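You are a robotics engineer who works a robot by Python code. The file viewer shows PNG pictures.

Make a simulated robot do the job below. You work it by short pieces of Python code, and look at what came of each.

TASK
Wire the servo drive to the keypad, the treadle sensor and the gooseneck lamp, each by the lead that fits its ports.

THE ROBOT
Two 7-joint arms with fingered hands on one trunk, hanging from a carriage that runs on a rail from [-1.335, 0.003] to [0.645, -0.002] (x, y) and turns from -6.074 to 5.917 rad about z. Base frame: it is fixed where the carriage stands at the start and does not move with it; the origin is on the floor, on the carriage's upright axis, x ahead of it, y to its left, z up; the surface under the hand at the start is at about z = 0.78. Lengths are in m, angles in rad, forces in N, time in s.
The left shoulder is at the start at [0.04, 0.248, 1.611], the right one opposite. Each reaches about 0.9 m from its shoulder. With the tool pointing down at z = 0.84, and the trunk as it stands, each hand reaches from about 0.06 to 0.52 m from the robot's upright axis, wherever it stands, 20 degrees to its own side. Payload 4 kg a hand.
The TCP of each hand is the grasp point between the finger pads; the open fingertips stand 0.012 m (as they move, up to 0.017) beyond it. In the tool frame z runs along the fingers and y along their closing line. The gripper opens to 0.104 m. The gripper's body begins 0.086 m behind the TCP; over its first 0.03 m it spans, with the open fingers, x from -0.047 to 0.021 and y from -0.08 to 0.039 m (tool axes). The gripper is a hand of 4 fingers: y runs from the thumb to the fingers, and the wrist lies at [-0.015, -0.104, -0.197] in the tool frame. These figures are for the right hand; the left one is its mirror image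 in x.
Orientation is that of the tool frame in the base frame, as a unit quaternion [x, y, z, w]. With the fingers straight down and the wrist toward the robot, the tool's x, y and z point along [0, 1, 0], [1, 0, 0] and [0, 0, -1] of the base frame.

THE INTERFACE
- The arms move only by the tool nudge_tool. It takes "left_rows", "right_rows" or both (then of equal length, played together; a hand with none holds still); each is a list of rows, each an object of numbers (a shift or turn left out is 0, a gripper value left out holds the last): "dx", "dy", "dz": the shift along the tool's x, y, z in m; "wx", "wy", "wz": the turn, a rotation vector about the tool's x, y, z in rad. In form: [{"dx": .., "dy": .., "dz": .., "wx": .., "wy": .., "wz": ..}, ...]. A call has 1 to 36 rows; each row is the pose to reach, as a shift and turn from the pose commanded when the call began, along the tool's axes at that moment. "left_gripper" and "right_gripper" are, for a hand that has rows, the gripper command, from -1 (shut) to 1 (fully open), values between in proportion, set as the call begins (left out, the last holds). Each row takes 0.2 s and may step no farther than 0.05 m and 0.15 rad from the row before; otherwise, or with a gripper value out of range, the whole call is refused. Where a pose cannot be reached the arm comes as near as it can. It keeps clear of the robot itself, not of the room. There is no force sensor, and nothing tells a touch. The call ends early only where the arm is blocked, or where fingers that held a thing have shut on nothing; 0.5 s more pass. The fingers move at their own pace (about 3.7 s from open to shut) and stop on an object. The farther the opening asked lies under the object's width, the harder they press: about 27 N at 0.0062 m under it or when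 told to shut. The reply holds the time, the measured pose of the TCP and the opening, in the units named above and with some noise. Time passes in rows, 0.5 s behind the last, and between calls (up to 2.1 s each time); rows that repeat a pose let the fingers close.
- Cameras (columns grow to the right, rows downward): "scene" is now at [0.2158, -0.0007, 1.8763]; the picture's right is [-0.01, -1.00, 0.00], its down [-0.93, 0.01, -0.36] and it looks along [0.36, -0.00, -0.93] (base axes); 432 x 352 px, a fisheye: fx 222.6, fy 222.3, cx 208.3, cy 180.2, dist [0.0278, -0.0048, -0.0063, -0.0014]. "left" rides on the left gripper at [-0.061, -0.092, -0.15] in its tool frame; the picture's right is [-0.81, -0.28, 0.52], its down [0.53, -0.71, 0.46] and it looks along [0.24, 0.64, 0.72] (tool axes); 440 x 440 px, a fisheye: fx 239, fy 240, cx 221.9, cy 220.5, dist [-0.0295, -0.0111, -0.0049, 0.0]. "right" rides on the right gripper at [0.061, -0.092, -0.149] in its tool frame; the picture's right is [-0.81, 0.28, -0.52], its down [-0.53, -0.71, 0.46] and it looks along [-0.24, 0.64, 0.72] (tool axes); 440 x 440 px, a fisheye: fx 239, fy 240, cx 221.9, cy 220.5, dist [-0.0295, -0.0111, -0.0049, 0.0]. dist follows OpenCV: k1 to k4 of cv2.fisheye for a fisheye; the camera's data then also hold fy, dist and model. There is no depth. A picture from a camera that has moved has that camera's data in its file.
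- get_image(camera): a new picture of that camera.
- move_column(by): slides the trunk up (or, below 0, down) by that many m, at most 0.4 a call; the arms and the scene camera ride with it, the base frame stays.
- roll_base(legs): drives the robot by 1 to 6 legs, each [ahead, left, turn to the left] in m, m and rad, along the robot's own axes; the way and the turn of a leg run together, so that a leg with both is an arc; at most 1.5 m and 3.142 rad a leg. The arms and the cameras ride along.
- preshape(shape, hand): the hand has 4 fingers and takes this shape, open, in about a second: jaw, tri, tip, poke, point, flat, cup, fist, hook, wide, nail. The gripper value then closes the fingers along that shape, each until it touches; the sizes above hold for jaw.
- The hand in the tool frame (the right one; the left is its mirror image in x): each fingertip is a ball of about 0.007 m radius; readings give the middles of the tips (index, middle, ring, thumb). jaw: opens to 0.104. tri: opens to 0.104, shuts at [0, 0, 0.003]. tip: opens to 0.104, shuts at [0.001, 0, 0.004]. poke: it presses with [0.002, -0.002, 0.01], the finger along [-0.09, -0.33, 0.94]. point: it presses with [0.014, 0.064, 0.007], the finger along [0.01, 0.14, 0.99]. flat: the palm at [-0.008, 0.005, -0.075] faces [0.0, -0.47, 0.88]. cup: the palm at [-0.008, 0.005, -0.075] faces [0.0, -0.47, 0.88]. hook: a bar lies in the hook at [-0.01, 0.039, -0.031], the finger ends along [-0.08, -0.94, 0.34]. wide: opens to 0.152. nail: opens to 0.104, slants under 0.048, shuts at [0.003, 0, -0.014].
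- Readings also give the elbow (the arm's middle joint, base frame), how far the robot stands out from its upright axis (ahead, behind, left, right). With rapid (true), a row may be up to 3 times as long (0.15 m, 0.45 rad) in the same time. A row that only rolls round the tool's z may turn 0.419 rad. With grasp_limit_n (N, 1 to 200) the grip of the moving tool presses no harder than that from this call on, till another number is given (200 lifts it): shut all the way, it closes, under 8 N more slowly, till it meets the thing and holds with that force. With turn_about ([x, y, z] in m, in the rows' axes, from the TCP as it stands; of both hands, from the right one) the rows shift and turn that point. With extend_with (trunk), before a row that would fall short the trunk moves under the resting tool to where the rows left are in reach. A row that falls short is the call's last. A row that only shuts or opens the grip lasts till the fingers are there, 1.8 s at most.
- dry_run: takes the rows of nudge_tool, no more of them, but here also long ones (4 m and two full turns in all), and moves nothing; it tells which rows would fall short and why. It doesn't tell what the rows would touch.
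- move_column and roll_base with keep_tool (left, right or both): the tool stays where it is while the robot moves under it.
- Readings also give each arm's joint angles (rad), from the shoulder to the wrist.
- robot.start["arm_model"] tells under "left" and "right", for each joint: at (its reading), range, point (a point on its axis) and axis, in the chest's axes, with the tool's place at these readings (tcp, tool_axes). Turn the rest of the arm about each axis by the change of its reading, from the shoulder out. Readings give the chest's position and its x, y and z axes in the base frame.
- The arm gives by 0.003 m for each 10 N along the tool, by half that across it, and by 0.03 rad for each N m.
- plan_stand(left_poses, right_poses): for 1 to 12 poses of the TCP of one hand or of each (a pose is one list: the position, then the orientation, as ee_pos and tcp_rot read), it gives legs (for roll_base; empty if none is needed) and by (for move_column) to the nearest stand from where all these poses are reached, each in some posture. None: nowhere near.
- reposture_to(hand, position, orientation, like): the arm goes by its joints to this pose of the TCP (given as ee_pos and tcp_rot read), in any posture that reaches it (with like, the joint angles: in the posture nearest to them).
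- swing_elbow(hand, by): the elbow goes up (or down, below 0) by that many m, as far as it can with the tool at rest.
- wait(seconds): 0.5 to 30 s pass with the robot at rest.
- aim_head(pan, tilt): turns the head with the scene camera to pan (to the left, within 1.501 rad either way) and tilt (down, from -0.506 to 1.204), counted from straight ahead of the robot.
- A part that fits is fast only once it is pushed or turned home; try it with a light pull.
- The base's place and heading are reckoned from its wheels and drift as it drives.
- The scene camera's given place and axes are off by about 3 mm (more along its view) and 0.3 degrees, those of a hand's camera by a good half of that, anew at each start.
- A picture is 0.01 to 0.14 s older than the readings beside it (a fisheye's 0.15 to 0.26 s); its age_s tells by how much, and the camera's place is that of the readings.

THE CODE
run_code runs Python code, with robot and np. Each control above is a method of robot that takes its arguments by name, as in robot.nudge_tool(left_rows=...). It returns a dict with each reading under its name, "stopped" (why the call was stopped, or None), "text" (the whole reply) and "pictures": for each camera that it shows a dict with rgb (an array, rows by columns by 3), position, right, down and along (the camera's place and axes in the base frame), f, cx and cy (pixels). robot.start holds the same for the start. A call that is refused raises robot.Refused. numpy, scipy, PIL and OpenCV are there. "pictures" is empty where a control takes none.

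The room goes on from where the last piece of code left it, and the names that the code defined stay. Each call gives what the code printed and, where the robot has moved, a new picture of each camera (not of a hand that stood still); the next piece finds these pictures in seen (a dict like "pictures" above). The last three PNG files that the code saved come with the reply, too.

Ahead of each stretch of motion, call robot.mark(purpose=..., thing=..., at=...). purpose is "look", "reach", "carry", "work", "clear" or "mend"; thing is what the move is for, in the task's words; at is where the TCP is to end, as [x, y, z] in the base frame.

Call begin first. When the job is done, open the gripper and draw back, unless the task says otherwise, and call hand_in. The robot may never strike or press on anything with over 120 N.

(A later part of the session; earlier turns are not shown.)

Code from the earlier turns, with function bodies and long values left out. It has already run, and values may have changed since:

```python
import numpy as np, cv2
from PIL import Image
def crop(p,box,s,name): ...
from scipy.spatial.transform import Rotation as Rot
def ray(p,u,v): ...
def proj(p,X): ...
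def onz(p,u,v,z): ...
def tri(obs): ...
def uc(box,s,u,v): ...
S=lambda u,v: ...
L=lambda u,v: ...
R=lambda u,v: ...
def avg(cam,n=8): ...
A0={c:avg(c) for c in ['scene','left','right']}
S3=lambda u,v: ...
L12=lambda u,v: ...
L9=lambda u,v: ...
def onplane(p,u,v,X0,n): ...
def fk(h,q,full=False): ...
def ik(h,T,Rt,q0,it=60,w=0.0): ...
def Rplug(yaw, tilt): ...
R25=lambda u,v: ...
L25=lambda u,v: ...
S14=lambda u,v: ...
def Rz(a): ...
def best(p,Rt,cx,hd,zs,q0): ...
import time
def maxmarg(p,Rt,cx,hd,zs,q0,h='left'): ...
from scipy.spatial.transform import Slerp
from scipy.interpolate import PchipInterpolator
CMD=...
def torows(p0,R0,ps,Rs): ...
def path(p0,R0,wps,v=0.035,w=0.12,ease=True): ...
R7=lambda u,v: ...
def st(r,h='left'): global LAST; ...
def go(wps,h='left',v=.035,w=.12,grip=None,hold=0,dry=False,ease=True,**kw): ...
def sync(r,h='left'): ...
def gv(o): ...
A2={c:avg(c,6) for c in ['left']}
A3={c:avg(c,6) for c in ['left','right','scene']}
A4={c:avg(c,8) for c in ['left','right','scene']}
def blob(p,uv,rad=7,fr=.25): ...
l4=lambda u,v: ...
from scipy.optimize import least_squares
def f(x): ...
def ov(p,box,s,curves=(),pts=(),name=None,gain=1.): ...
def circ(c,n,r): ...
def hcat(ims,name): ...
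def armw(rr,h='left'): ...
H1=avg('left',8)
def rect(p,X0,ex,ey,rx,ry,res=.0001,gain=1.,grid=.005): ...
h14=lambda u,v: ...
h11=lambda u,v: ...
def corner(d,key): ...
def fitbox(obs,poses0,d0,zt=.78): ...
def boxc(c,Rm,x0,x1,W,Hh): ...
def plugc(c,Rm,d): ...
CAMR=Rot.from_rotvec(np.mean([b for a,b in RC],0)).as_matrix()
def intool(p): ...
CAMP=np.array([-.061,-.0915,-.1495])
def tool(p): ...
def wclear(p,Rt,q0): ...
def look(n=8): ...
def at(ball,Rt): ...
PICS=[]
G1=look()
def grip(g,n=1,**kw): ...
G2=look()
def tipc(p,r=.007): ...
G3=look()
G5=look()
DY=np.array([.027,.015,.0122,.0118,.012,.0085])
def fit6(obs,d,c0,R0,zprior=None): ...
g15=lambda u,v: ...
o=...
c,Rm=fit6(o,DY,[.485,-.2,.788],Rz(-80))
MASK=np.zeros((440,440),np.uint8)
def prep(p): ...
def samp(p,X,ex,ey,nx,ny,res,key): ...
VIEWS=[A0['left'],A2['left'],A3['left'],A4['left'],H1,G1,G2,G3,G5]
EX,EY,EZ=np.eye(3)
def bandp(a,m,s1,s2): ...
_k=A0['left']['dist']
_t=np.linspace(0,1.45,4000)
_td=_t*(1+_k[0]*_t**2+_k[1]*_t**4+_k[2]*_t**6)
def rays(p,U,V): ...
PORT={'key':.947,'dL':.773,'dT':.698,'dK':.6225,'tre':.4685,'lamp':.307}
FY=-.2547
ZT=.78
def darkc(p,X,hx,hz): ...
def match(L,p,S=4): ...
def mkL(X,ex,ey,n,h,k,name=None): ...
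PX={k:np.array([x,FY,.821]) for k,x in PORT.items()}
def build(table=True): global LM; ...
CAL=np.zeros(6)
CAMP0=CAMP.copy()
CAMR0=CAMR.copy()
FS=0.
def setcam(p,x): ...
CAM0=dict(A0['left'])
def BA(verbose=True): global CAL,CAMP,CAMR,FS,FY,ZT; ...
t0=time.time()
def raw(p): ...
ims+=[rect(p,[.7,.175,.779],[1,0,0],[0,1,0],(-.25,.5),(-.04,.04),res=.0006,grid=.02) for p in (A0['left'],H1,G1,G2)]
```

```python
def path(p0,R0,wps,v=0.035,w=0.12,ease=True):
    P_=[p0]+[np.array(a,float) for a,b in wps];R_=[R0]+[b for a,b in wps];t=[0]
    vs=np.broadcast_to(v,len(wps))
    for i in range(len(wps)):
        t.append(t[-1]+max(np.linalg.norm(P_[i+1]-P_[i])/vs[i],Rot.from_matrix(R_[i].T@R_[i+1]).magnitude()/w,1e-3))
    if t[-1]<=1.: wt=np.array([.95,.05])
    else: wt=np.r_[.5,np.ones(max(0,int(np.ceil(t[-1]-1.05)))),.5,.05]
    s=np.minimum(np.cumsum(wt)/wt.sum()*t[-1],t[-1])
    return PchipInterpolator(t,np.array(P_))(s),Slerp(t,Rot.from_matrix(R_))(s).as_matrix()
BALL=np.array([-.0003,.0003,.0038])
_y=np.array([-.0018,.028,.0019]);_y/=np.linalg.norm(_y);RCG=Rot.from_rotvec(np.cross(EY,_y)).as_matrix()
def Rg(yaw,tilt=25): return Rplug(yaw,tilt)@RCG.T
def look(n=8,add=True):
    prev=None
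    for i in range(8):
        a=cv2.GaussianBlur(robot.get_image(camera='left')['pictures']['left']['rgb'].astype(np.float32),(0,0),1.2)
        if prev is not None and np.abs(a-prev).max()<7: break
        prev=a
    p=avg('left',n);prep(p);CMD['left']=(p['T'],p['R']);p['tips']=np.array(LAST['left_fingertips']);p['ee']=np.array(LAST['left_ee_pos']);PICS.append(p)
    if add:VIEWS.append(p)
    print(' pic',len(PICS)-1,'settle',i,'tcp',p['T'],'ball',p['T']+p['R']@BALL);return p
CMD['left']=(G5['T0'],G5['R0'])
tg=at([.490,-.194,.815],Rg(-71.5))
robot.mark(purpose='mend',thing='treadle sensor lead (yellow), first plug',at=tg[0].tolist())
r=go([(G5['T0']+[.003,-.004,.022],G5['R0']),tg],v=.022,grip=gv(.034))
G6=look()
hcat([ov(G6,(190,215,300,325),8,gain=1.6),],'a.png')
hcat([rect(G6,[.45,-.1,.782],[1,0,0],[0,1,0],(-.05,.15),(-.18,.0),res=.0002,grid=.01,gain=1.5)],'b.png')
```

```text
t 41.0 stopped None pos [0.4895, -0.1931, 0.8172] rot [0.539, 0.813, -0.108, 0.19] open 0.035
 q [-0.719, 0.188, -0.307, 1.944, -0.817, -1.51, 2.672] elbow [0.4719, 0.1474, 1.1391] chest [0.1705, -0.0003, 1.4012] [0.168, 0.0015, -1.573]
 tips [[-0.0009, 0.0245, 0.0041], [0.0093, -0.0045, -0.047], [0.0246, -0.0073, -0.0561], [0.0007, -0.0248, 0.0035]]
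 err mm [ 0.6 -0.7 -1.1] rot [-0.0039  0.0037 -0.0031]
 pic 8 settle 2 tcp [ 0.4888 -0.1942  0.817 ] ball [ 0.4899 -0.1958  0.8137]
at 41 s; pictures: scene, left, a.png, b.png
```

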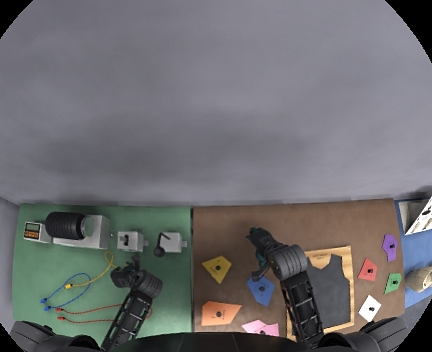

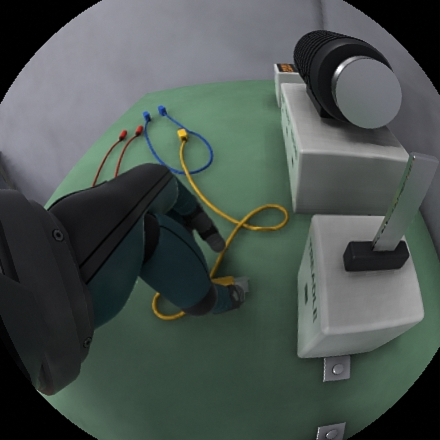

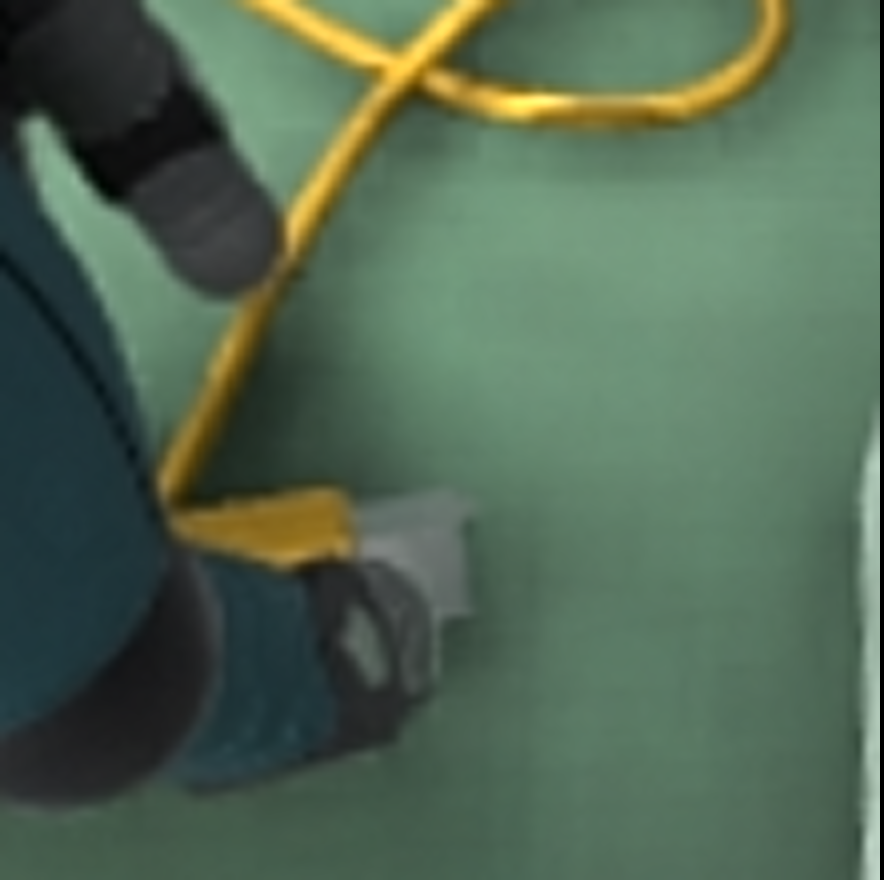

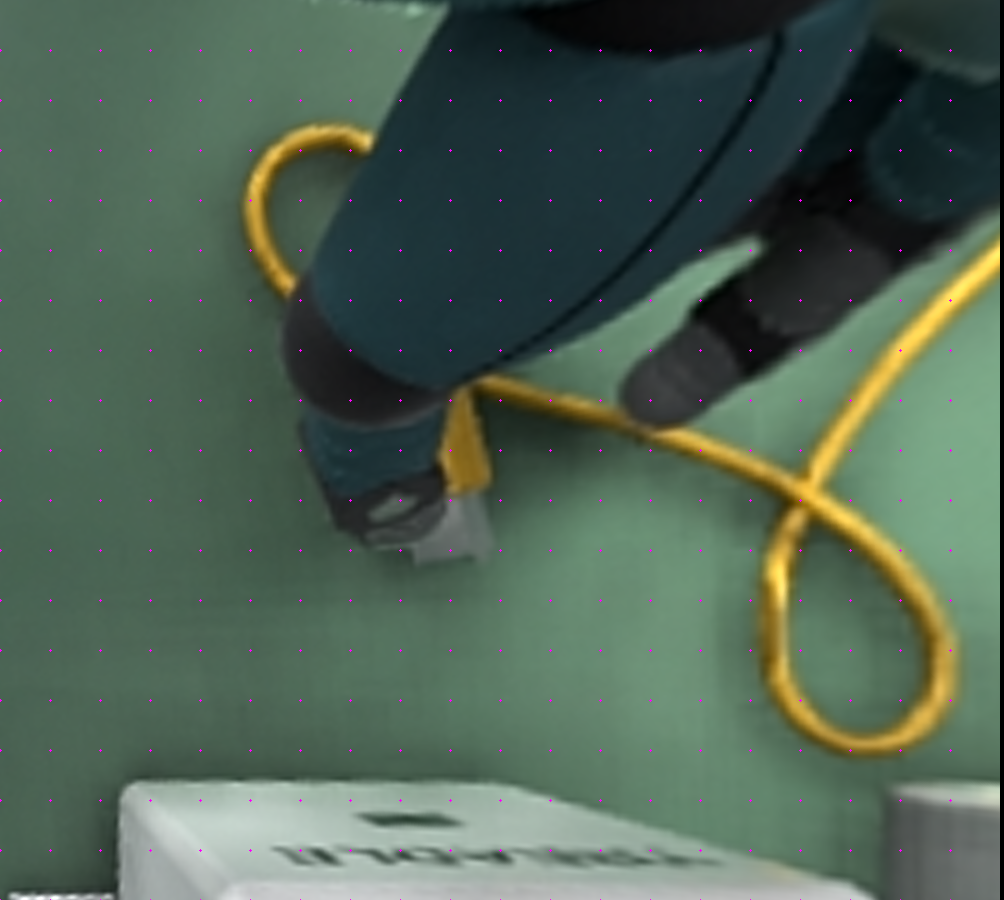

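```python
import inspect
A0['left']['sg']=[.003,.003,.001,.002,.002,.005];A2['left']['sg']=[.003,.004,.002,.004,.002,.005];A3['left']['sg']=[.003,.001,.001,.002,.002,.002]
A4['left']['sg']=[.001,.001,.005,.002,.002,.002];H1['sg']=[.002]*3+[.005,.005,.015];G1['sg']=[.001,.001,.002,.002,.002,.003];G3['sg']=[.003,.002,.002,.003,.003,.01]
def BA(verbose=True):
    global CAL,CAMP,CAMR,FY,ZT,FS
    nv=len(VIEWS);nl=len(LM)
    for p in VIEWS:setcam(p,p['x'])
    ob=np.array([(o[0],j,*o[1],.15 if L['k']=='mf' else .3) for j,L in enumerate(LM) for o in L['obs']]);iv=ob[:,0].astype(int);il=ob[:,1].astype(int)
    face=np.array([L['k']=='mf' for L in LM]);T0=np.array([p['T0'] for p in VIEWS]);R0=np.array([p['R0'] for p in VIEWS])
    sg=np.array([p.get('sg',[.0008]*3+[.002]*3) for p in VIEWS]);mu=np.array([np.r_[(p['ee']-p['T0'])/2,0,0,0] if 'ee' in p else np.zeros(6) for p in VIEWS])
    def pts(x):
        l=x[9+6*nv:].reshape(-1,2);return np.where(face[:,None],np.c_[l[:,0],x[6]+x[7]*(l[:,0]-.65),l[:,1]],np.c_[l,np.full(nl,x[8])])
    def rep(x):
        v=x[9:9+6*nv].reshape(-1,6);Rt=Rot.from_rotvec(v[:,3:]).as_matrix()@R0;C=T0+v[:,:3]+Rt@(CAMP0+x[:3]);M=Rt@Rot.from_rotvec(x[3:6]).as_matrix()@CAMR0
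        return proj(CAM0,np.einsum('ni,nij->nj',pts(x)[il]-C[iv],M[iv]))-ob[:,2:4]
    def f(x):
        e=rep(x)/ob[:,4:5];n2=(e**2).sum(1,keepdims=True)+1e-12;e=e*np.sqrt(2*np.log1p(n2/2)/n2)
        return np.r_[e.ravel(),((x[9:9+6*nv].reshape(-1,6)-mu)/sg).ravel(),x[:3]/.002,x[3:6]/.003]
    x=np.r_[CAL,FY,FS,ZT,np.ravel([p['x'] for p in VIEWS]),np.ravel([L['X'][[0,2]] if L['k']=='mf' else L['X'][:2] for L in LM])];lam=1e-4
    for it in range(20):
        f0=f(x);J=np.zeros((len(f0),len(x)));no=len(ob)
        for a in range(9): y=x.copy();y[a]+=1e-6;J[:,a]=(f(y)-f0)/1e-6
        for a in range(6):
            y=x.copy();y[9+a:9+6*nv:6]+=1e-6;d=(f(y)-f0)/1e-6
            J[np.arange(2*no),9+6*np.repeat(iv,2)+a]=d[:2*no];ii=6*np.arange(nv)+a;J[2*no+ii,9+ii]=d[2*no+ii]
        for a in range(2):
            y=x.copy();y[9+6*nv+a::2]+=1e-6;J[np.arange(2*no),9+6*nv+2*np.repeat(il,2)+a]=((f(y)-f0)/1e-6)[:2*no]
        Hs=J.T@J
        for _ in range(8):
            dx=-np.linalg.solve(Hs+lam*np.diag(np.diag(Hs))+np.eye(len(x)),J.T@f0)
            if (f(x+dx)**2).sum()<(f0**2).sum(): x=x+dx;lam/=5;break
            lam*=6
        if np.abs(dx[:9+6*nv]).max()<5e-6:break
    sd=np.sqrt(np.diag(np.linalg.inv(Hs+np.eye(len(x)))))
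    CAL=x[:6];FY,FS,ZT=x[6:9];CAMP=CAMP0+CAL[:3];CAMR=Rot.from_rotvec(CAL[3:]).as_matrix()@CAMR0
    for i,p in enumerate(VIEWS):setcam(p,x[9+6*i:15+6*i])
    for L,X in zip(LM,pts(x)):
        L['X']=X
        if L['name']:PX[L['name']]=X
    e=np.linalg.norm(rep(x),axis=1)
    if verbose:
        print('med err face',np.median(e[face[il]]).round(3),'table',np.median(e[~face[il]]).round(3),'CAL',(CAL*1e3).round(1),'sd',(sd[:9]*1e3).round(1),'FY,FS,ZT',x[6:9])
        for i,p in list(enumerate(VIEWS))[-verbose:]:print(i,(p['x']*1e3).round(1),'ee',(mu[i,:3]*2e3).round(1),'n',int(((iv==i)&face[il]).sum()),int(((iv==i)&~face[il]).sum()))
        print({k:PX[k].round(4).tolist() for k in PX})
import io,contextlib
def upd(n=2,show=4):
    for it in range(n):
        with contextlib.redirect_stdout(io.StringIO()): build()
        BA(show if it==n-1 else 0)
upd(3,12)
g8=lambda u,v:np.array(uc((190,215),8,u,v))
o2=o+[(G6,k,g8(*uv)) for k,uv in {('B','f',1,-1):(345,486),('T','f',-1,1):(473,615),('T','f',1,1):(465,518)}.items()]
c,Rm=fit6(o2,DY,c,Rm)
hcat([ov(G5,(230,170,300,230),9,plugc(c,Rm,DY),gain=1.7),ov(G6,(200,250,270,310),9,plugc(c,Rm,DY)+tipc(G6),gain=1.7)],'a.png')
hcat([rect(p,[.45,-.1,.782],[1,0,0],[0,1,0],(-.03,.15),(-.17,.0),res=.0003,grid=.01,gain=1.5) for p in(G5,G6)],'b.png')
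for k in [('B',a,b,cc) for a in 'rf' for b in(1,-1) for cc in(1,-1)]: print(k,c+Rm@corner(DY,k))
```

```text
med err face 0.077 table 0.102 CAL [-0.8 -2.4 -0.6  1.4 -1.8  0.9] sd [1.  0.8 1.7 1.5 1.5 2.1 0.7 2.5 2.1] FY,FS,ZT [-0.2561 -0.0033  0.7781]
0 [ 2.1 -0.4 -0.3 -0.3 -0.9 -1.8] ee [0. 0. 0.] n 10 14
1 [ 0.8  1.1 -0.2  0.4  0.3 -0.5] ee [0. 0. 0.] n 13 8
2 [-0.3  1.3 -0.6  0.6  0.3 -0.4] ee [0. 0. 0.] n 15 5
3 [-0.1 -0.1  4.8 -0.5 -1.1  0.7] ee [0. 0. 0.] n 12 7
4 [ -0.4  -0.6   0.4  -6.5  -2.5 -21.3] ee [0. 0. 0.] n 3 22
5 [ 1.6  0.6  0.6  0.2  0.2 -0.1] ee [0. 0. 0.] n 2 16
6 [-0.7 -0.5 -0.1 -0.3  0.7  0.5] ee [0. 0. 0.] n 2 15
7 [-2.2  1.6 -0.9 -0.2  1.1 -1.2] ee [0. 0. 0.] n 13 2
8 [-0.5 -0.9 -0.3 -0.2  0.3 -1.4] ee [0. 0. 0.] n 12 0
9 [ 0.8  0.8  1.1 -1.3 -0.4  0.8] ee [0.7 1.1 0.2] n 7 2
{'key': [0.9465, -0.2571, 0.822], 'dL': [0.7705, -0.2565, 0.8226], 'dT': [0.695, -0.2563, 0.8231], 'dK': [0.6197, -0.256, 0.8231], 'tre': [0.4644, -0.2555, 0.8236], 'lamp': [0.3037, -0.255, 0.8247]}
c [ 0.486  -0.1997  0.7881] yaw,pitch,roll [-74.5   0.   55.1] rms 0.5
('B', 'r', 1, 1) [ 0.4781 -0.1739  0.7977]
('B', 'r', 1, -1) [ 0.4878 -0.1712  0.7907]
('B', 'r', -1, 1) [ 0.4699 -0.1762  0.7854]
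('B', 'r', -1, -1) [ 0.4795 -0.1735  0.7784]
('B', 'f', 1, 1) [ 0.4854 -0.1999  0.7977]
('B', 'f', 1, -1) [ 0.495  -0.1972  0.7907]
('B', 'f', -1, 1) [ 0.4771 -0.2022  0.7854]
('B', 'f', -1, -1) [ 0.4867 -0.1995  0.7784]
at 41 s; pictures: a.png, b.png
```

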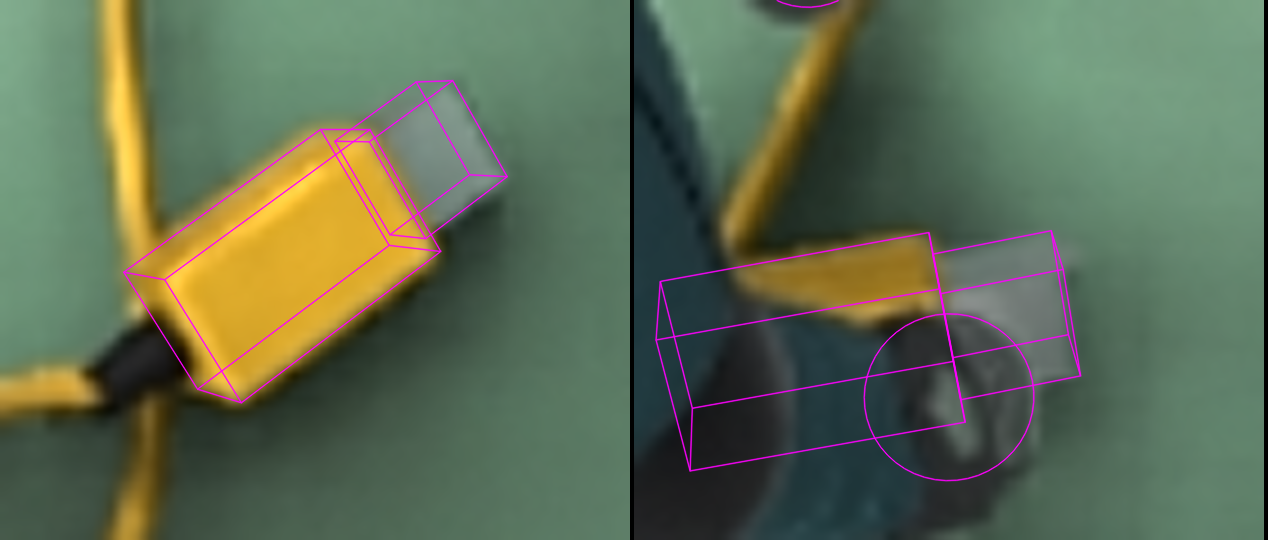

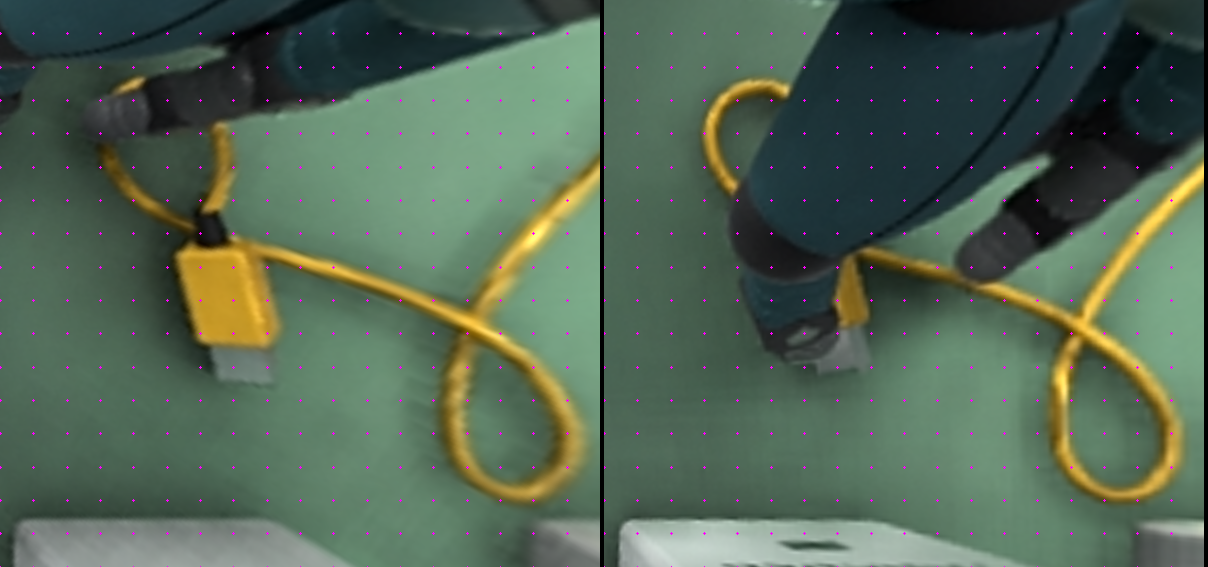

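```python
def pf(P0,yaw):
    d=Rz(yaw)[:,0];n=Rz(yaw)[:,1]
    return lambda f,l,z:np.array([P0[0],P0[1],0])+d*f*1e-3+n*l*1e-3+[0,0,.7795+z*1e-3]
CMD['left']=(G6['T'],G6['R'])
F=pf((.4831,-.1865),-74.5);Rt=Rg(-74.5)
w=[at(F(*a),Rt) for a in [(13,4.5,16),(12,4.5,8.2),(-6,4.5,8.2),(-4.5,8.5,8.8),(-3,13,12.3),(-3,17.5,14.8)]]
robot.mark(purpose='work',thing='treadle sensor lead (yellow), first plug: lay it flat',at=w[-1][0].tolist())
r=go(w,v=[.012,.008,.008,.005,.004,.004])
G7=look();upd(1,1)
hcat([ov(G7,(180,215,290,335),8,gain=1.6),],'a.png')
hcat([rect(G7,[.45,-.1,.782],[1,0,0],[0,1,0],(-.05,.15),(-.18,.0),res=.0002,grid=.01,gain=1.5)],'b.png')
```

```text
t 43.3 stopped None pos [0.4971, -0.1765, 0.7975] rot [0.56, 0.799, -0.11, 0.188] open 0.0354
 q [-0.75, 0.215, -0.304, 1.89, -0.831, -1.428, 2.704] elbow [0.4795, 0.1544, 1.1483] chest [0.1705, -0.0003, 1.4012] [0.168, 0.0015, -1.573]
 tips [[-0.0009, 0.0245, 0.0041], [0.0093, -0.0045, -0.047], [0.0246, -0.0073, -0.0561], [0.0005, -0.025, 0.0032]]
 err mm [-1.   0.8 -0.1] rot [ 0.0001 -0.0007 -0.0012]
 pic 9 settle 1 tcp [ 0.4969 -0.1772  0.7969] ball [ 0.4979 -0.1789  0.7936]
med err face 0.106 table 0.113 CAL [-0.8 -2.3 -0.8  1.5 -2.5  0.4] sd [0.9 0.8 1.7 1.5 1.4 2.1 0.7 2.4 2. ] FY,FS,ZT [-0.2561 -0.0025  0.7786]
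10 [-0.1  0.1 -0.1 -1.1  1.3 -0.9] ee [0.2 0.7 0.6] n 10 2
{'key': [0.9468, -0.2568, 0.8224], 'dL': [0.771, -0.2564, 0.823], 'dT': [0.6955, -0.2562, 0.8235], 'dK': [0.6203, -0.256, 0.8234], 'tre': [0.465, -0.2556, 0.8238], 'lamp': [0.3044, -0.2552, 0.8251]}
at 43 s; pictures: scene, left, a.png, b.png
```

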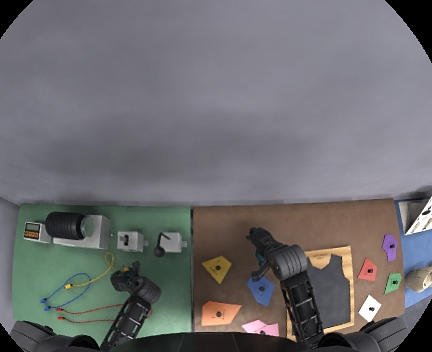

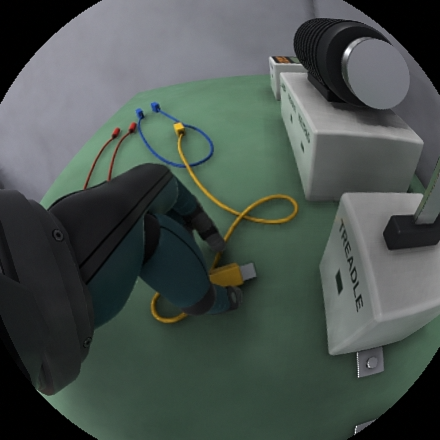

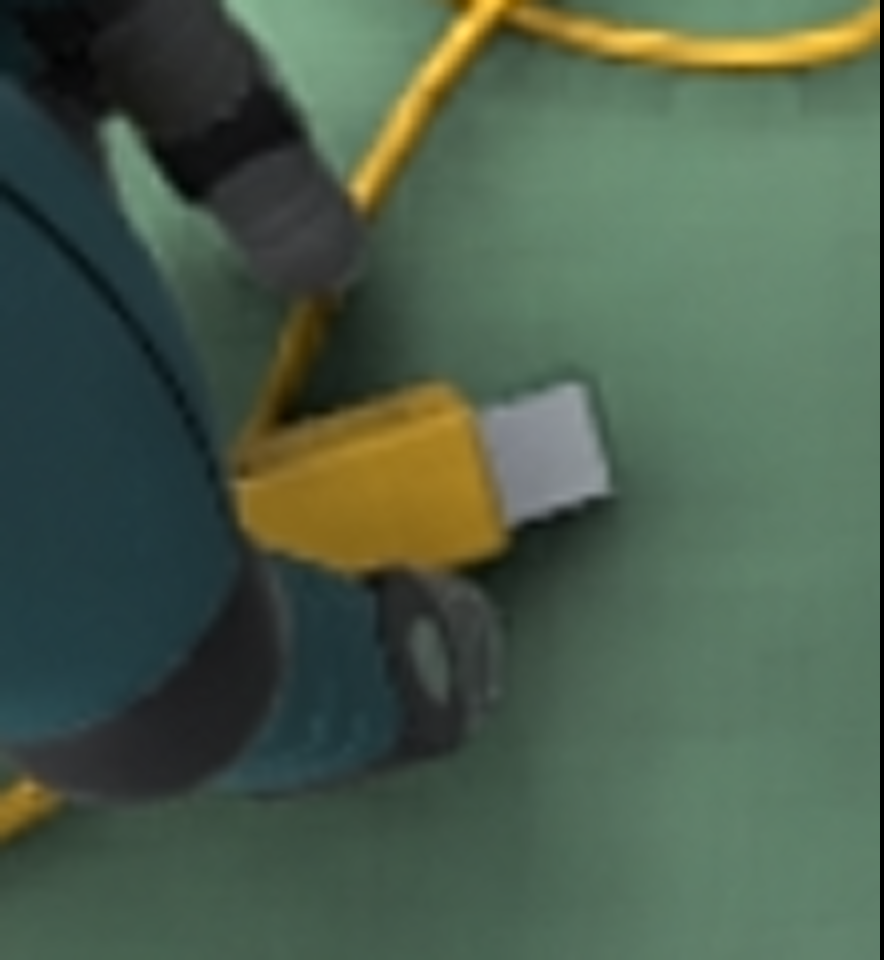

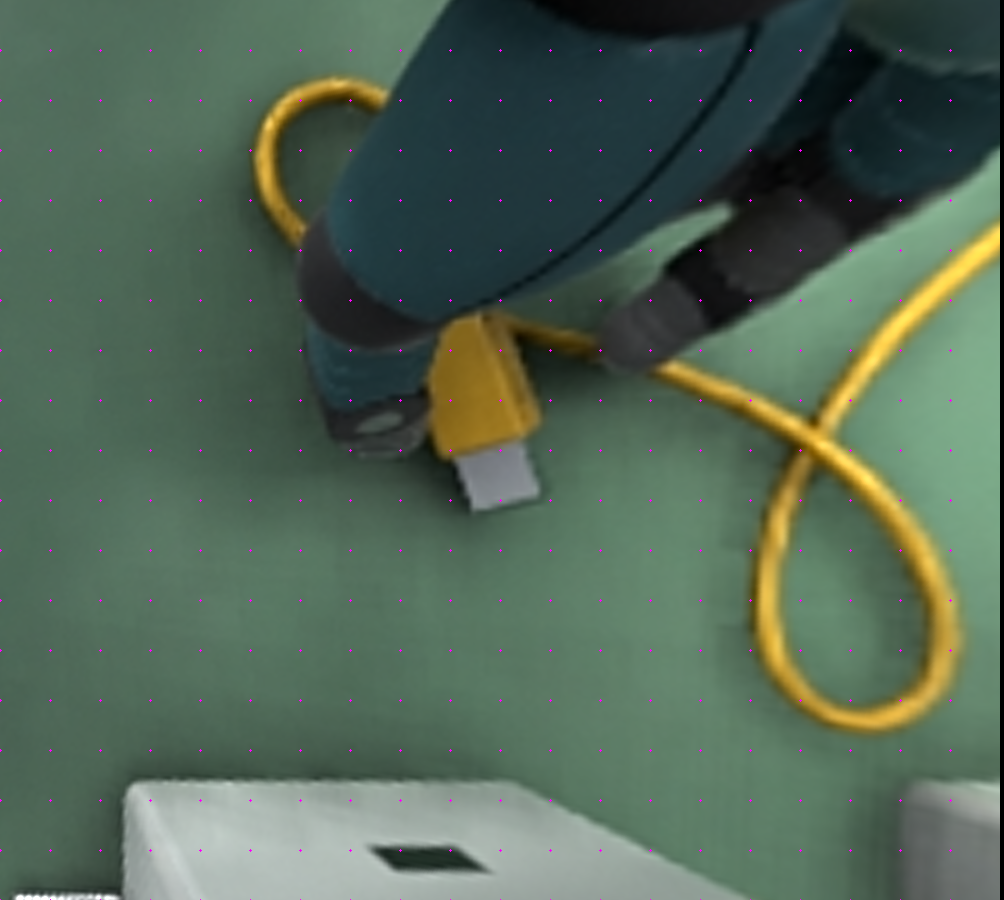

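```python
g8=lambda u,v:np.array(uc((180,215),8,u,v))
o3=[(G7,k,g8(*uv)) for k,uv in {('B','f',1,-1):(445,378),('B','f',1,1):(470,405),('B','f',-1,1):(512,548),('T','f',-1,1):(614,493),('T','f',1,1):(580,380),('T','r',-1,1):(505,527),('T','r',1,1):(473,413)}.items()]
c,Rm=fit6(o3,DY,c,Rm,zprior=.7885)
hcat([ov(G7,(200,245,270,305),9,gain=1.7),ov(G7,(200,245,270,305),9,plugc(c,Rm,DY)+tipc(G7),gain=1.7)],'a.png')
for k in [('B',a,b,cc) for a in 'rf' for b in(1,-1) for cc in(1,-1)]: print(k,c+Rm@corner(DY,k))
for t in G7['tips'][[0,3]]: X=G7['T']+G7['R']@t;print(X,Rm.T@(X-c))
```

```text
c [ 0.4946 -0.1889  0.7885] yaw,pitch,roll [-68.4   2.3  46.1] rms 0.26
('B', 'r', 1, 1) [ 0.4855 -0.1639  0.7993]
('B', 'r', 1, -1) [ 0.4936 -0.1604  0.7908]
('B', 'r', -1, 1) [ 0.4757 -0.1673  0.7885]
('B', 'r', -1, -1) [ 0.4838 -0.1638  0.78  ]
('B', 'f', 1, 1) [ 0.4955 -0.189   0.7982]
('B', 'f', 1, -1) [ 0.5035 -0.1854  0.7897]
('B', 'f', -1, 1) [ 0.4857 -0.1924  0.7874]
('B', 'f', -1, -1) [ 0.4937 -0.1889  0.7789]
[ 0.5207 -0.171   0.7943] [-0.0073  0.0254 -0.0185]
[ 0.4738 -0.1866  0.7929] [-0.01   -0.01    0.0161]
at 43 s; pictures: a.png
```

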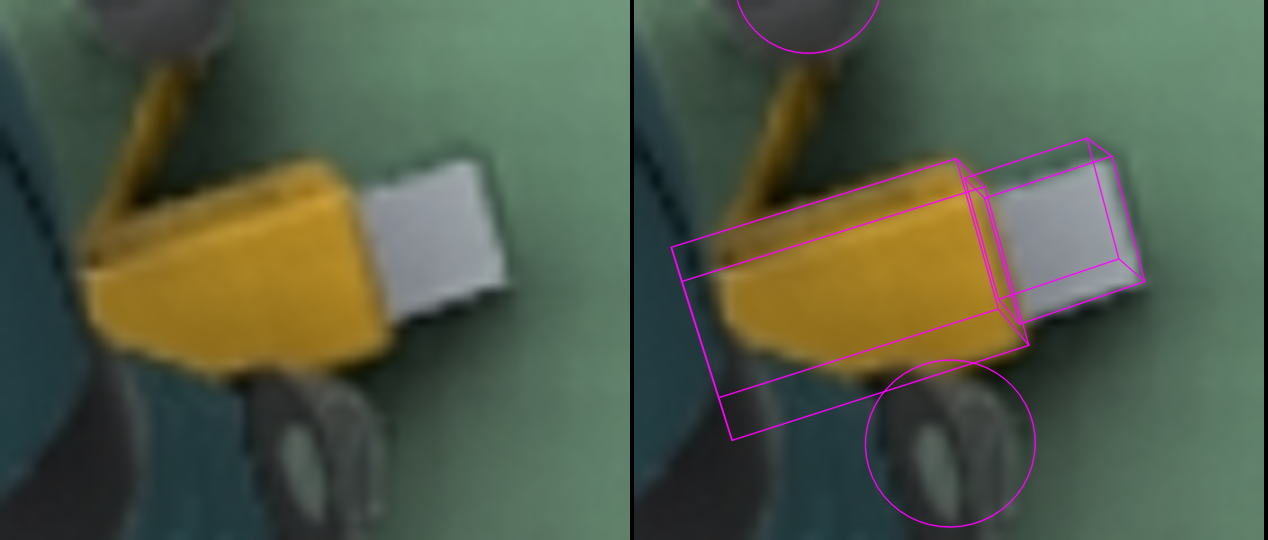

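```python
def Rgr(yaw,roll,tilt=25): return Rot.from_rotvec(Rz(yaw)[:,0]*np.radians(roll)).as_matrix()@Rg(yaw,tilt)
CMD['left']=(G7['T'],G7['R'])
gp=c+Rm@[-.012,0,0];gp[2]=.7897
tg=at(gp,Rgr(-69,6))
robot.mark(purpose='mend',thing='treadle sensor lead (yellow), first plug',at=tg[0].tolist())
r=go([tg],v=.006,w=.05,grip=gv(.027),grasp_limit_n=5)
G8=look();upd(1,1)
r=grip(-1,grasp_limit_n=5)
G9=look();upd(1,1)
hcat([ov(p,(195,235,275,315),8,plugc(c,Rm,DY)+tipc(p),gain=1.7) for p in(G8,G9)],'a.png')
hcat([ov(p,(195,235,275,315),8,gain=1.7) for p in(G8,G9)],'b.png')
```

```text
t 44.8 stopped None pos [0.4906, -0.1752, 0.7939] rot [0.526, 0.817, -0.058, 0.226] open 0.0275
 q [-0.668, 0.129, -0.332, 1.789, -0.923, -1.567, 2.747] elbow [0.451, 0.1376, 1.1318] chest [0.1708, -0.0002, 1.4012] [0.1681, 0.0015, -1.573]
 tips [[0.0001, 0.0204, 0.0039], [0.0093, -0.0045, -0.047], [0.025, -0.007, -0.0551], [-0.0014, -0.0185, 0.002]]
 err mm [1.9 1.2 1. ] rot [-0.0008 -0.0062  0.0053]
 pic 10 settle 1 tcp [ 0.4899 -0.1747  0.7933] ball [ 0.4915 -0.1761  0.79  ]
med err face 0.086 table 0.112 CAL [-0.9 -2.3 -0.8  1.3 -1.9  0.5] sd [0.9 0.7 1.6 1.4 1.4 2.  0.7 2.3 1.9] FY,FS,ZT [-0.2558 -0.0028  0.7792]
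11 [-0.  -0.9 -0.1 -0.2  4.2  2.3] ee [ 0.7 -0.5  0.6] n 9 1
{'key': [0.9462, -0.2567, 0.8231], 'dL': [0.7707, -0.2562, 0.8235], 'dT': [0.6954, -0.256, 0.8239], 'dK': [0.6203, -0.2558, 0.8237], 'tre': [0.4649, -0.2553, 0.8238], 'lamp': [0.3043, -0.2549, 0.8248]}
t 46.1 stopped None pos [0.4884, -0.1758, 0.7944] rot [0.526, 0.818, -0.06, 0.226] open 0.0092
 q [-0.668, 0.129, -0.332, 1.792, -0.922, -1.566, 2.747] elbow [0.4509, 0.1341, 1.1305] chest [0.1705, -0.0003, 1.4012] [0.168, 0.0015, -1.573]
 tips [[-0.0013, 0.0106, 0.0041], [0.0095, -0.0037, -0.051], [0.0252, -0.0072, -0.0597], [-0.0004, -0.0146, 0.0032]]
 pic 11 settle 4 tcp [ 0.4882 -0.1752  0.7938] ball [ 0.4897 -0.1766  0.7906]
med err face 0.11 table 0.114 CAL [-0.7 -2.  -0.5  2.2 -1.8  0.5] sd [0.9 0.7 1.6 1.4 1.4 2.  0.7 2.3 1.8] FY,FS,ZT [-0.2557 -0.0023  0.7784]
12 [ 0.5 -0.5  0.6 -0.2  1.5 -1.4] ee [ 0.2 -0.6  0.6] n 9 2
{'key': [0.9458, -0.2563, 0.8228], 'dL': [0.7707, -0.2559, 0.8231], 'dT': [0.6953, -0.2558, 0.8236], 'dK': [0.6202, -0.2556, 0.8234], 'tre': [0.465, -0.2552, 0.8234], 'lamp': [0.3042, -0.2549, 0.8243]}
at 46 s; pictures: scene, left, a.png, b.png
```

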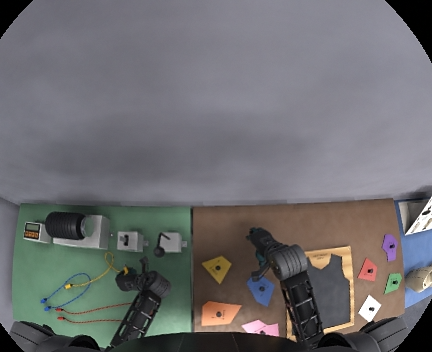

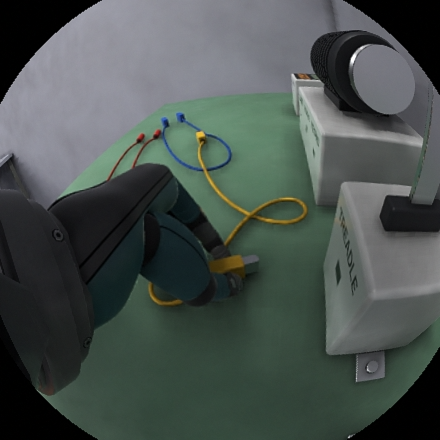

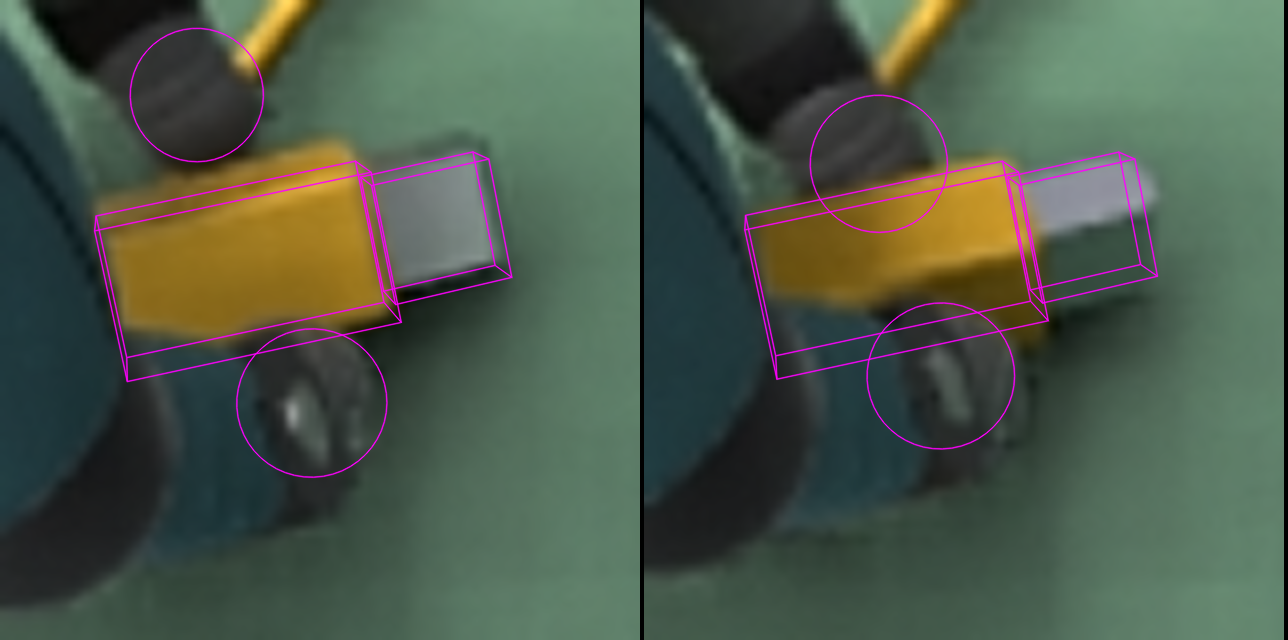

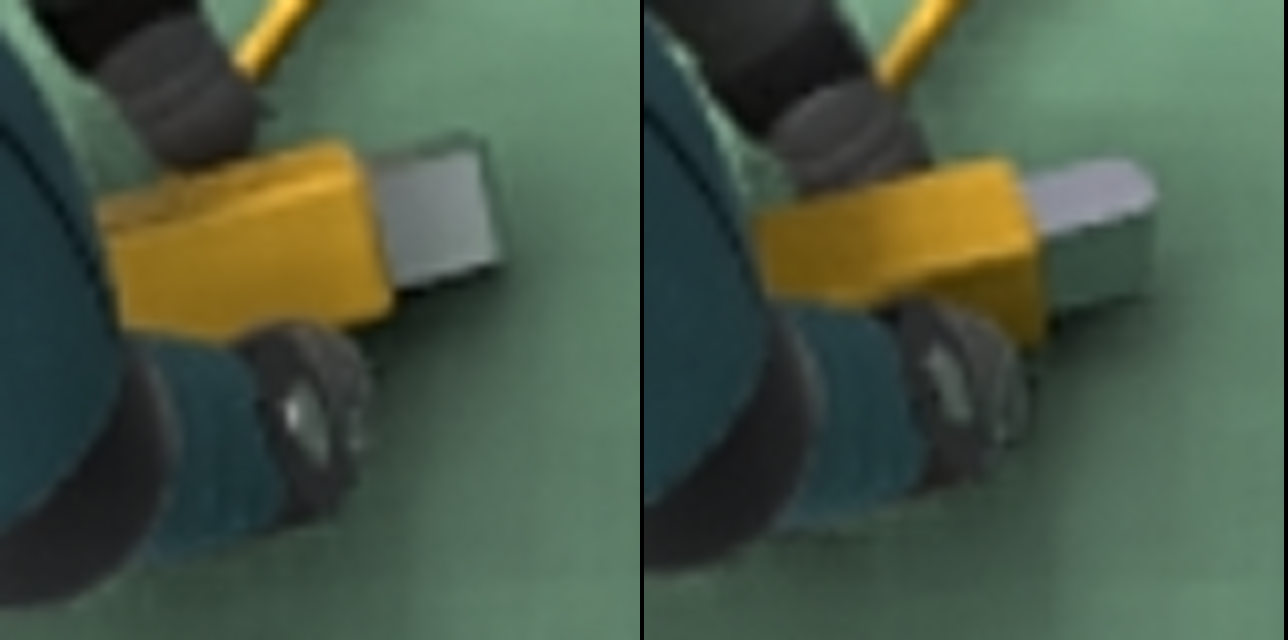

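```python
for p in(G8,G9):print([ (p['T']+p['R']@t) for t in p['tips'][[0,3]]])
def rolled(x,tilt,y=-.24): return at([x,y,.8235],Rgr(-90,-90,tilt))
q=np.array(LAST['left_joint angles'])
for cx,zs in[(.17,1.40),(.25,1.42),(.32,1.44)]:
    qq=q.copy();print('treadle',cx,zs)
    for ro in(0,-30,-60,-90):
        qq,m,e=maxmarg(*at([.465,-.2,.83],Rgr(-90,ro,25)),cx,-90,zs,qq);print('  ',ro,qq.round(2),round(m,2),round(e,4))
qr=qq.copy()
for nm,x in[('dK',.62),('dT',.695),('key',.946)]:
  for tilt in(25,38):
    for hd,cx,zs in[(-90,.3,1.44),(-90,.42,1.44),(-90,.52,1.44),(-90,.64,1.44)]:
        qq,m,e=maxmarg(*rolled(x,tilt),cx,hd,zs,qr);print(nm,tilt,hd,cx,zs,qq.round(2),round(m,2),round(e,4))
CMD['left']=(G9['T'],G9['R'])
go([(G9['T']+[0,0,.03],G9['R']),at([.465,-.17,.845],Rgr(-90,-90)),rolled(.465,25,-.19),rolled(.465,25,-.245)],dry=True)
```

```text
[array([ 0.5092, -0.1679,  0.7923]), array([ 0.4746, -0.1857,  0.7892])]
[array([ 0.4999, -0.1735,  0.7928]), array([ 0.4769, -0.1835,  0.7897])]
treadle 0.17 1.4
   0 [-0.75  0.38 -0.45  2.03 -0.84 -1.44  2.6 ] 0.4 0.0
   -30 [-0.88  0.73 -0.28  2.17 -0.19 -1.05  2.73] 0.27 0.0
   -60 [-0.92  1.13 -0.28  2.03  0.43 -0.37  2.77] 0.23 0.0
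   -90 [ 0.88  1.19 -2.47  1.64  0.92  0.63  2.91] 0.09 0.0
treadle 0.25 1.42
   0 [-0.72  0.1  -0.5   1.87 -1.07 -1.4   2.57] 0.43 0.0
   -30 [-0.79  0.45 -0.41  2.1  -0.39 -1.12  2.64] 0.36 0.0
   -60 [-0.79  0.83 -0.38  2.02  0.32 -0.57  2.64] 0.36 0.0
   -90 [ 0.67  1.09 -2.24  1.69  1.13  0.5   2.67] 0.33 0.0
treadle 0.32 1.44
   0 [-0.65 -0.04 -0.58  1.68 -1.18 -1.43  2.64] 0.36 0.0
   -30 [-0.74  0.22 -0.49  1.97 -0.57 -1.12  2.59] 0.41 0.0
   -60 [-0.72  0.58 -0.45  1.96  0.17 -0.67  2.57] 0.43 0.0
   -90 [ 0.47  0.97 -2.    1.66  1.33  0.39  2.43] 0.57 0.0
dK 25 -90 0.3 1.44 [ 0.88  0.97 -2.59  1.36  1.02  0.8   3.02] -0.02 0.0
dK 25 -90 0.42 1.44 [ 0.74  0.94 -2.3   1.56  1.2   0.52  2.74] 0.26 0.0
dK 25 -90 0.52 1.44 [ 0.46  0.87 -1.89  1.62  1.46  0.29  2.33] 0.67 0.0
dK 25 -90 0.64 1.44 [ 0.45  0.61 -1.88  1.58  2.18  0.34  1.66] 0.68 0.0
dK 38 -90 0.3 1.44 [ 0.76  1.03 -2.45  1.44  1.25  0.79  2.89] 0.11 0.0
dK 38 -90 0.42 1.44 [ 0.52  0.99 -2.07  1.61  1.47  0.55  2.5 ] 0.5 0.0
dK 38 -90 0.52 1.44 [ 0.25  0.86 -1.71  1.66  1.8   0.41  2.02] 0.86 0.0
dK 38 -90 0.64 1.44 [ 0.29  0.59 -1.75  1.59  2.22  0.52  1.63] 0.65 0.0
dT 25 -90 0.3 1.44 [ 0.87  0.94 -2.71  1.15  1.    1.    3.15] -0.14 0.0
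dT 25 -90 0.42 1.44 [ 0.85  0.97 -2.5   1.45  1.07  0.69  2.93] 0.07 0.0
dT 25 -90 0.52 1.44 [ 0.69  0.93 -2.22  1.58  1.25  0.47  2.66] 0.34 0.0
dT 25 -90 0.64 1.44 [ 0.3   0.81 -1.68  1.62  1.76  0.19  1.93] 0.89 0.0
dT 38 -90 0.3 1.44 [ 0.81  1.   -2.63  1.26  1.2   0.97  3.07] -0.06 0.0
dT 38 -90 0.42 1.44 [ 0.69  1.02 -2.33  1.52  1.31  0.69  2.76] 0.24 0.0
dT 38 -90 0.52 1.44 [ 0.44  0.97 -1.96  1.63  1.53  0.5   2.4 ] 0.6 0.0
dT 38 -90 0.64 1.44 [ 0.25  0.77 -1.7   1.65  1.99  0.43  1.82] 0.87 0.0
key 25 -90 0.3 1.44 [ 0.29  0.95 -2.72  0.25  1.31  1.56  3.14] -233.45 0.1426
key 25 -90 0.42 1.44 [ 0.34  0.74 -3.    0.18  1.49  1.5   3.55] -0.59 0.0012
key 25 -90 0.52 1.44 [ 0.83  0.92 -2.76  1.03  1.03  1.1   3.19] -0.19 0.0
key 25 -90 0.64 1.44 [ 0.87  0.97 -2.56  1.39  1.03  0.77  3.  ] 0.01 0.0
key 38 -90 0.3 1.44 [ 0.34  0.78 -3.57  0.38  2.27  1.66  3.16] -10.91 0.1468
key 38 -90 0.42 1.44 [ 0.6   0.82 -2.95  0.67  1.46  1.38  3.39] -0.39 0.0
key 38 -90 0.52 1.44 [ 0.81  0.98 -2.7   1.16  1.21  1.05  3.13] -0.13 0.0
key 38 -90 0.64 1.44 [ 0.74  1.03 -2.42  1.47  1.26  0.76  2.85] 0.15 0.0
20 rows every row is in reach
left fingertips at the last pose, as now bent (base frame): [[0.465, -0.245, 0.813], [0.51, -0.214, 0.831], [0.511, -0.196, 0.836], [0.465, -0.246, 0.838]]
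at 46 s; pictures: scene
```

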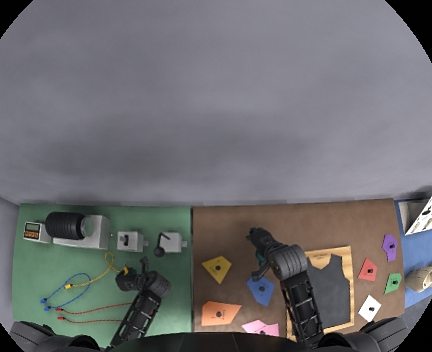

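```python
def isy(c): return c[0]>1.6*c[2]+8 and c[1]>1.2*c[2]
def isb(c): return c[2]>1.7*c[0]+8 and c[2]>1.35*c[1]
def isr(c): return c[0]>1.7*c[1]+5
def edgepts(C,d,rb=.0012):
    # C: camera in plug frame. returns point, outward image-normal dir, part, kind
    out=[]
    for part,cen,half,r_ in(('B',np.array([-d[0]/2,0,0]),np.array(d[:3])/2,rb),('T',np.array([d[3]/2,0,0]),np.array(d[3:6])/2,.0001)):
        for a in range(3):
            b,c_=[i for i in range(3) if i!=a]
            for sb in(1,-1):
                for sc_ in(1,-1):
                    for t in np.linspace(-.75,.75,9 if(a==0 and part=='B') else 5):
                        if part=='T' and a==0:t=t*.6-.15
                        X=cen.copy();X[a]+=t*half[a];X[b]+=sb*(half[b]-r_);X[c_]+=sc_*(half[c_]-r_)
                        v=C-X;vb=v[b]*sb>0;vc=v[c_]*sc_>0
                        nn=np.zeros(3);nn[b]=sb;nn[c_]=sc_;nn/=2**.5
                        m=np.cross(np.eye(3)[a],v);m/=np.linalg.norm(m);m*=1 if m@nn>0 else -1
                        kind='sil' if vb!=vc else('cre' if vb else None)
                        if part=='T' and a!=0 and sb<0:kind=None
                        if kind=='cre' and (a!=0 or min(v[b]*sb,v[c_]*sc_)<.25*np.linalg.norm(v)):kind=None
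                        out.append((X+r_*(m if vb!=vc else nn),m,part,kind))
    return out
def inthumb(p,uv):
    q=intool(p);t=p['tips'][3] if 'tips' in p else np.array([0,-.0238,.003]);c0=proj(q,t)
    poly=np.array([c0+[11,-7],c0+[11,12],(200,320),(130,280),(140,205),(175,215),(200,240),(212,268),c0+[-12,-12],c0+[0,-12]],np.float32)
    return cv2.pointPolygonTest(poly,(float(uv[0]),float(uv[1])),False)>=0
def step(p,uv,nv,hw=2.5):
    s=np.linspace(-hw,hw,21);tv=np.array([-nv[1],nv[0]])
    G=(uv+s[None,:,None]*nv+np.array([-.8,0,.8])[:,None,None]*tv).astype(np.float32)
    pr=cv2.remap(p['f32'],G[...,0],G[...,1],cv2.INTER_CUBIC).mean(0);ci=pr[:3].mean(0);co=pr[-3:].mean(0);D=ci-co
    a=np.clip((pr-co)@D/(D@D+1e-6),0,1);return -hw+np.trapezoid(a,s),ci,co,np.linalg.norm(D)
def efit(pics,c,Rm,d,isc,prior=None,fitd=False,its=5,excl=None,verbose=True):
    c=np.array(c,float);d=np.array(d,float);d0=d.copy()
    for it in range(its):
        ms=[]
        for p in pics:
            for i,(X,m,part,kind) in enumerate(edgepts(Rm.T@(p['position']-c),d)):
                if not kind:continue
                uv=proj(p,c+Rm@X);nv=proj(p,c+Rm@(X+m*1e-4))-uv;nv/=np.linalg.norm(nv)
                if inthumb(p,uv+2*nv) or inthumb(p,uv-2*nv) or (excl and excl(p,X,uv,part,kind)):continue
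                s,ci,co,con=step(p,uv,nv,3.5 if it<1 else 2.2)
                if con<14:continue
                if part=='B' and not(isc(ci) and (isc(co)==(kind=='cre'))):continue
                if part=='T' and (isc(ci) or isc(co)):continue
                ms.append((p,i,uv+s*nv,nv,(.25 if kind=='sil' or part=='T' else .6)*(1.6 if con<30 else 1)))
        def f(x):
            R2=Rm@Rot.from_rotvec(x[3:6]).as_matrix();dd=d+x[6:] if fitd else d
            E={id(p):edgepts(Rm.T@(p['position']-c),dd) for p in pics} if fitd else E0
            e=np.array([(proj(p,c+x[:3]+R2@E[id(p)][i][0])-uv)@nv/sg for p,i,uv,nv,sg in ms]);e=np.sign(e)*np.sqrt(2*np.log1p(e**2/2))
            return np.r_[e,prior(c+x[:3],R2,dd) if prior else [],(dd-d0)/.001 if fitd else [],x[:3]/.01,x[3:6]/.3]
        E0={id(p):edgepts(Rm.T@(p['position']-c),d) for p in pics}
        s=least_squares(f,np.zeros(12 if fitd else 6),x_scale=([.001]*3+[.03]*3+[.001]*6)[:12 if fitd else 6],max_nfev=12)
        c=c+s.x[:3];Rm=Rm@Rot.from_rotvec(s.x[3:6]).as_matrix()
        if fitd:d=d+s.x[6:]
    sd=np.sqrt(np.diag(np.linalg.inv(s.jac.T@s.jac)))
    if verbose:print('c',c,'ypr',Rot.from_matrix(Rm).as_euler('ZYX',degrees=True).round(1),'d',(d*1e3).round(2),'n',len(ms),'rms',np.sqrt(np.mean(s.fun[:len(ms)]**2)).round(2),'sd',(sd[:3]*1e3).round(1),np.degrees(sd[3:6]).round(1))
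    return c,Rm,d
def ontable(sz=.0005,sa=.5):
    return lambda c,Rm,d:np.r_[(c[2]-d[2]/2-ZT)/sz,Rm[2,0]/np.radians(sa),Rm[2,1]/np.radians(sa)]
DYU=np.array([.027,.0124,.015,.0118,.0085,.012])
t0=time.time()
cy2,Ry2,d2=efit([H1],[.7762,-.0723,.786],Rz(23.5),DYU,isy,ontable(),True)
cy2,Ry2,d2=efit([H1,G1,G3,G5,G7],cy2,Ry2,d2,isy,ontable(.005),True,excl=lambda p,X,uv,part,kind:(p is G1 and X[0]<-.006) or (p is not H1 and p is not G1 and part=='T'))
cy1,Ry1,d1=efit([H1,G1,A4['left']],[.7981,-.1082,.786],Rz(23.5),d2,isy,ontable(.005),True,excl=lambda p,X,uv,part,kind:(p is A4['left'] and X[0]>-.004))
print(ZT,cy2[2]-d2[2]/2,cy1[2]-d1[2]/2,time.time()-t0)
hcat([ov(H1,(200,235,280,305),8,plugc(cy2,Ry2,d2)+plugc(cy1,Ry1,d1)),ov(G1,(200,215,280,285),8,plugc(cy2,Ry2,d2)+plugc(cy1,Ry1,d1))],'a.png')
```

```text
c [ 0.7777 -0.0736  0.7863] ypr [22.7 -0.   0. ] d [26.99 13.81 15.71 12.16  8.71 11.16] n 62 rms 0.78 sd [0.2 0.3 0.5] [0.5 0.5 0.5]
c [ 0.7776 -0.0733  0.7858] ypr [23.7  0.2 -0.3] d [26.96 13.43 16.17 12.34  8.59 11.29] n 210 rms 0.93 sd [0.1 0.1 0.1] [0.4 0.3 0.3]
c [ 0.7993 -0.1102  0.7869] ypr [24.2 -0.2 -0.2] d [24.44 13.22 15.4  12.14  8.63  9.99] n 117 rms 0.94 sd [0.1 0.1 0.2] [0.4 0.4 0.4]
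0.7784492864628832 0.7776815488061748 0.7792182401328602 24.32918643951416
at 46 s; pictures: a.png
```

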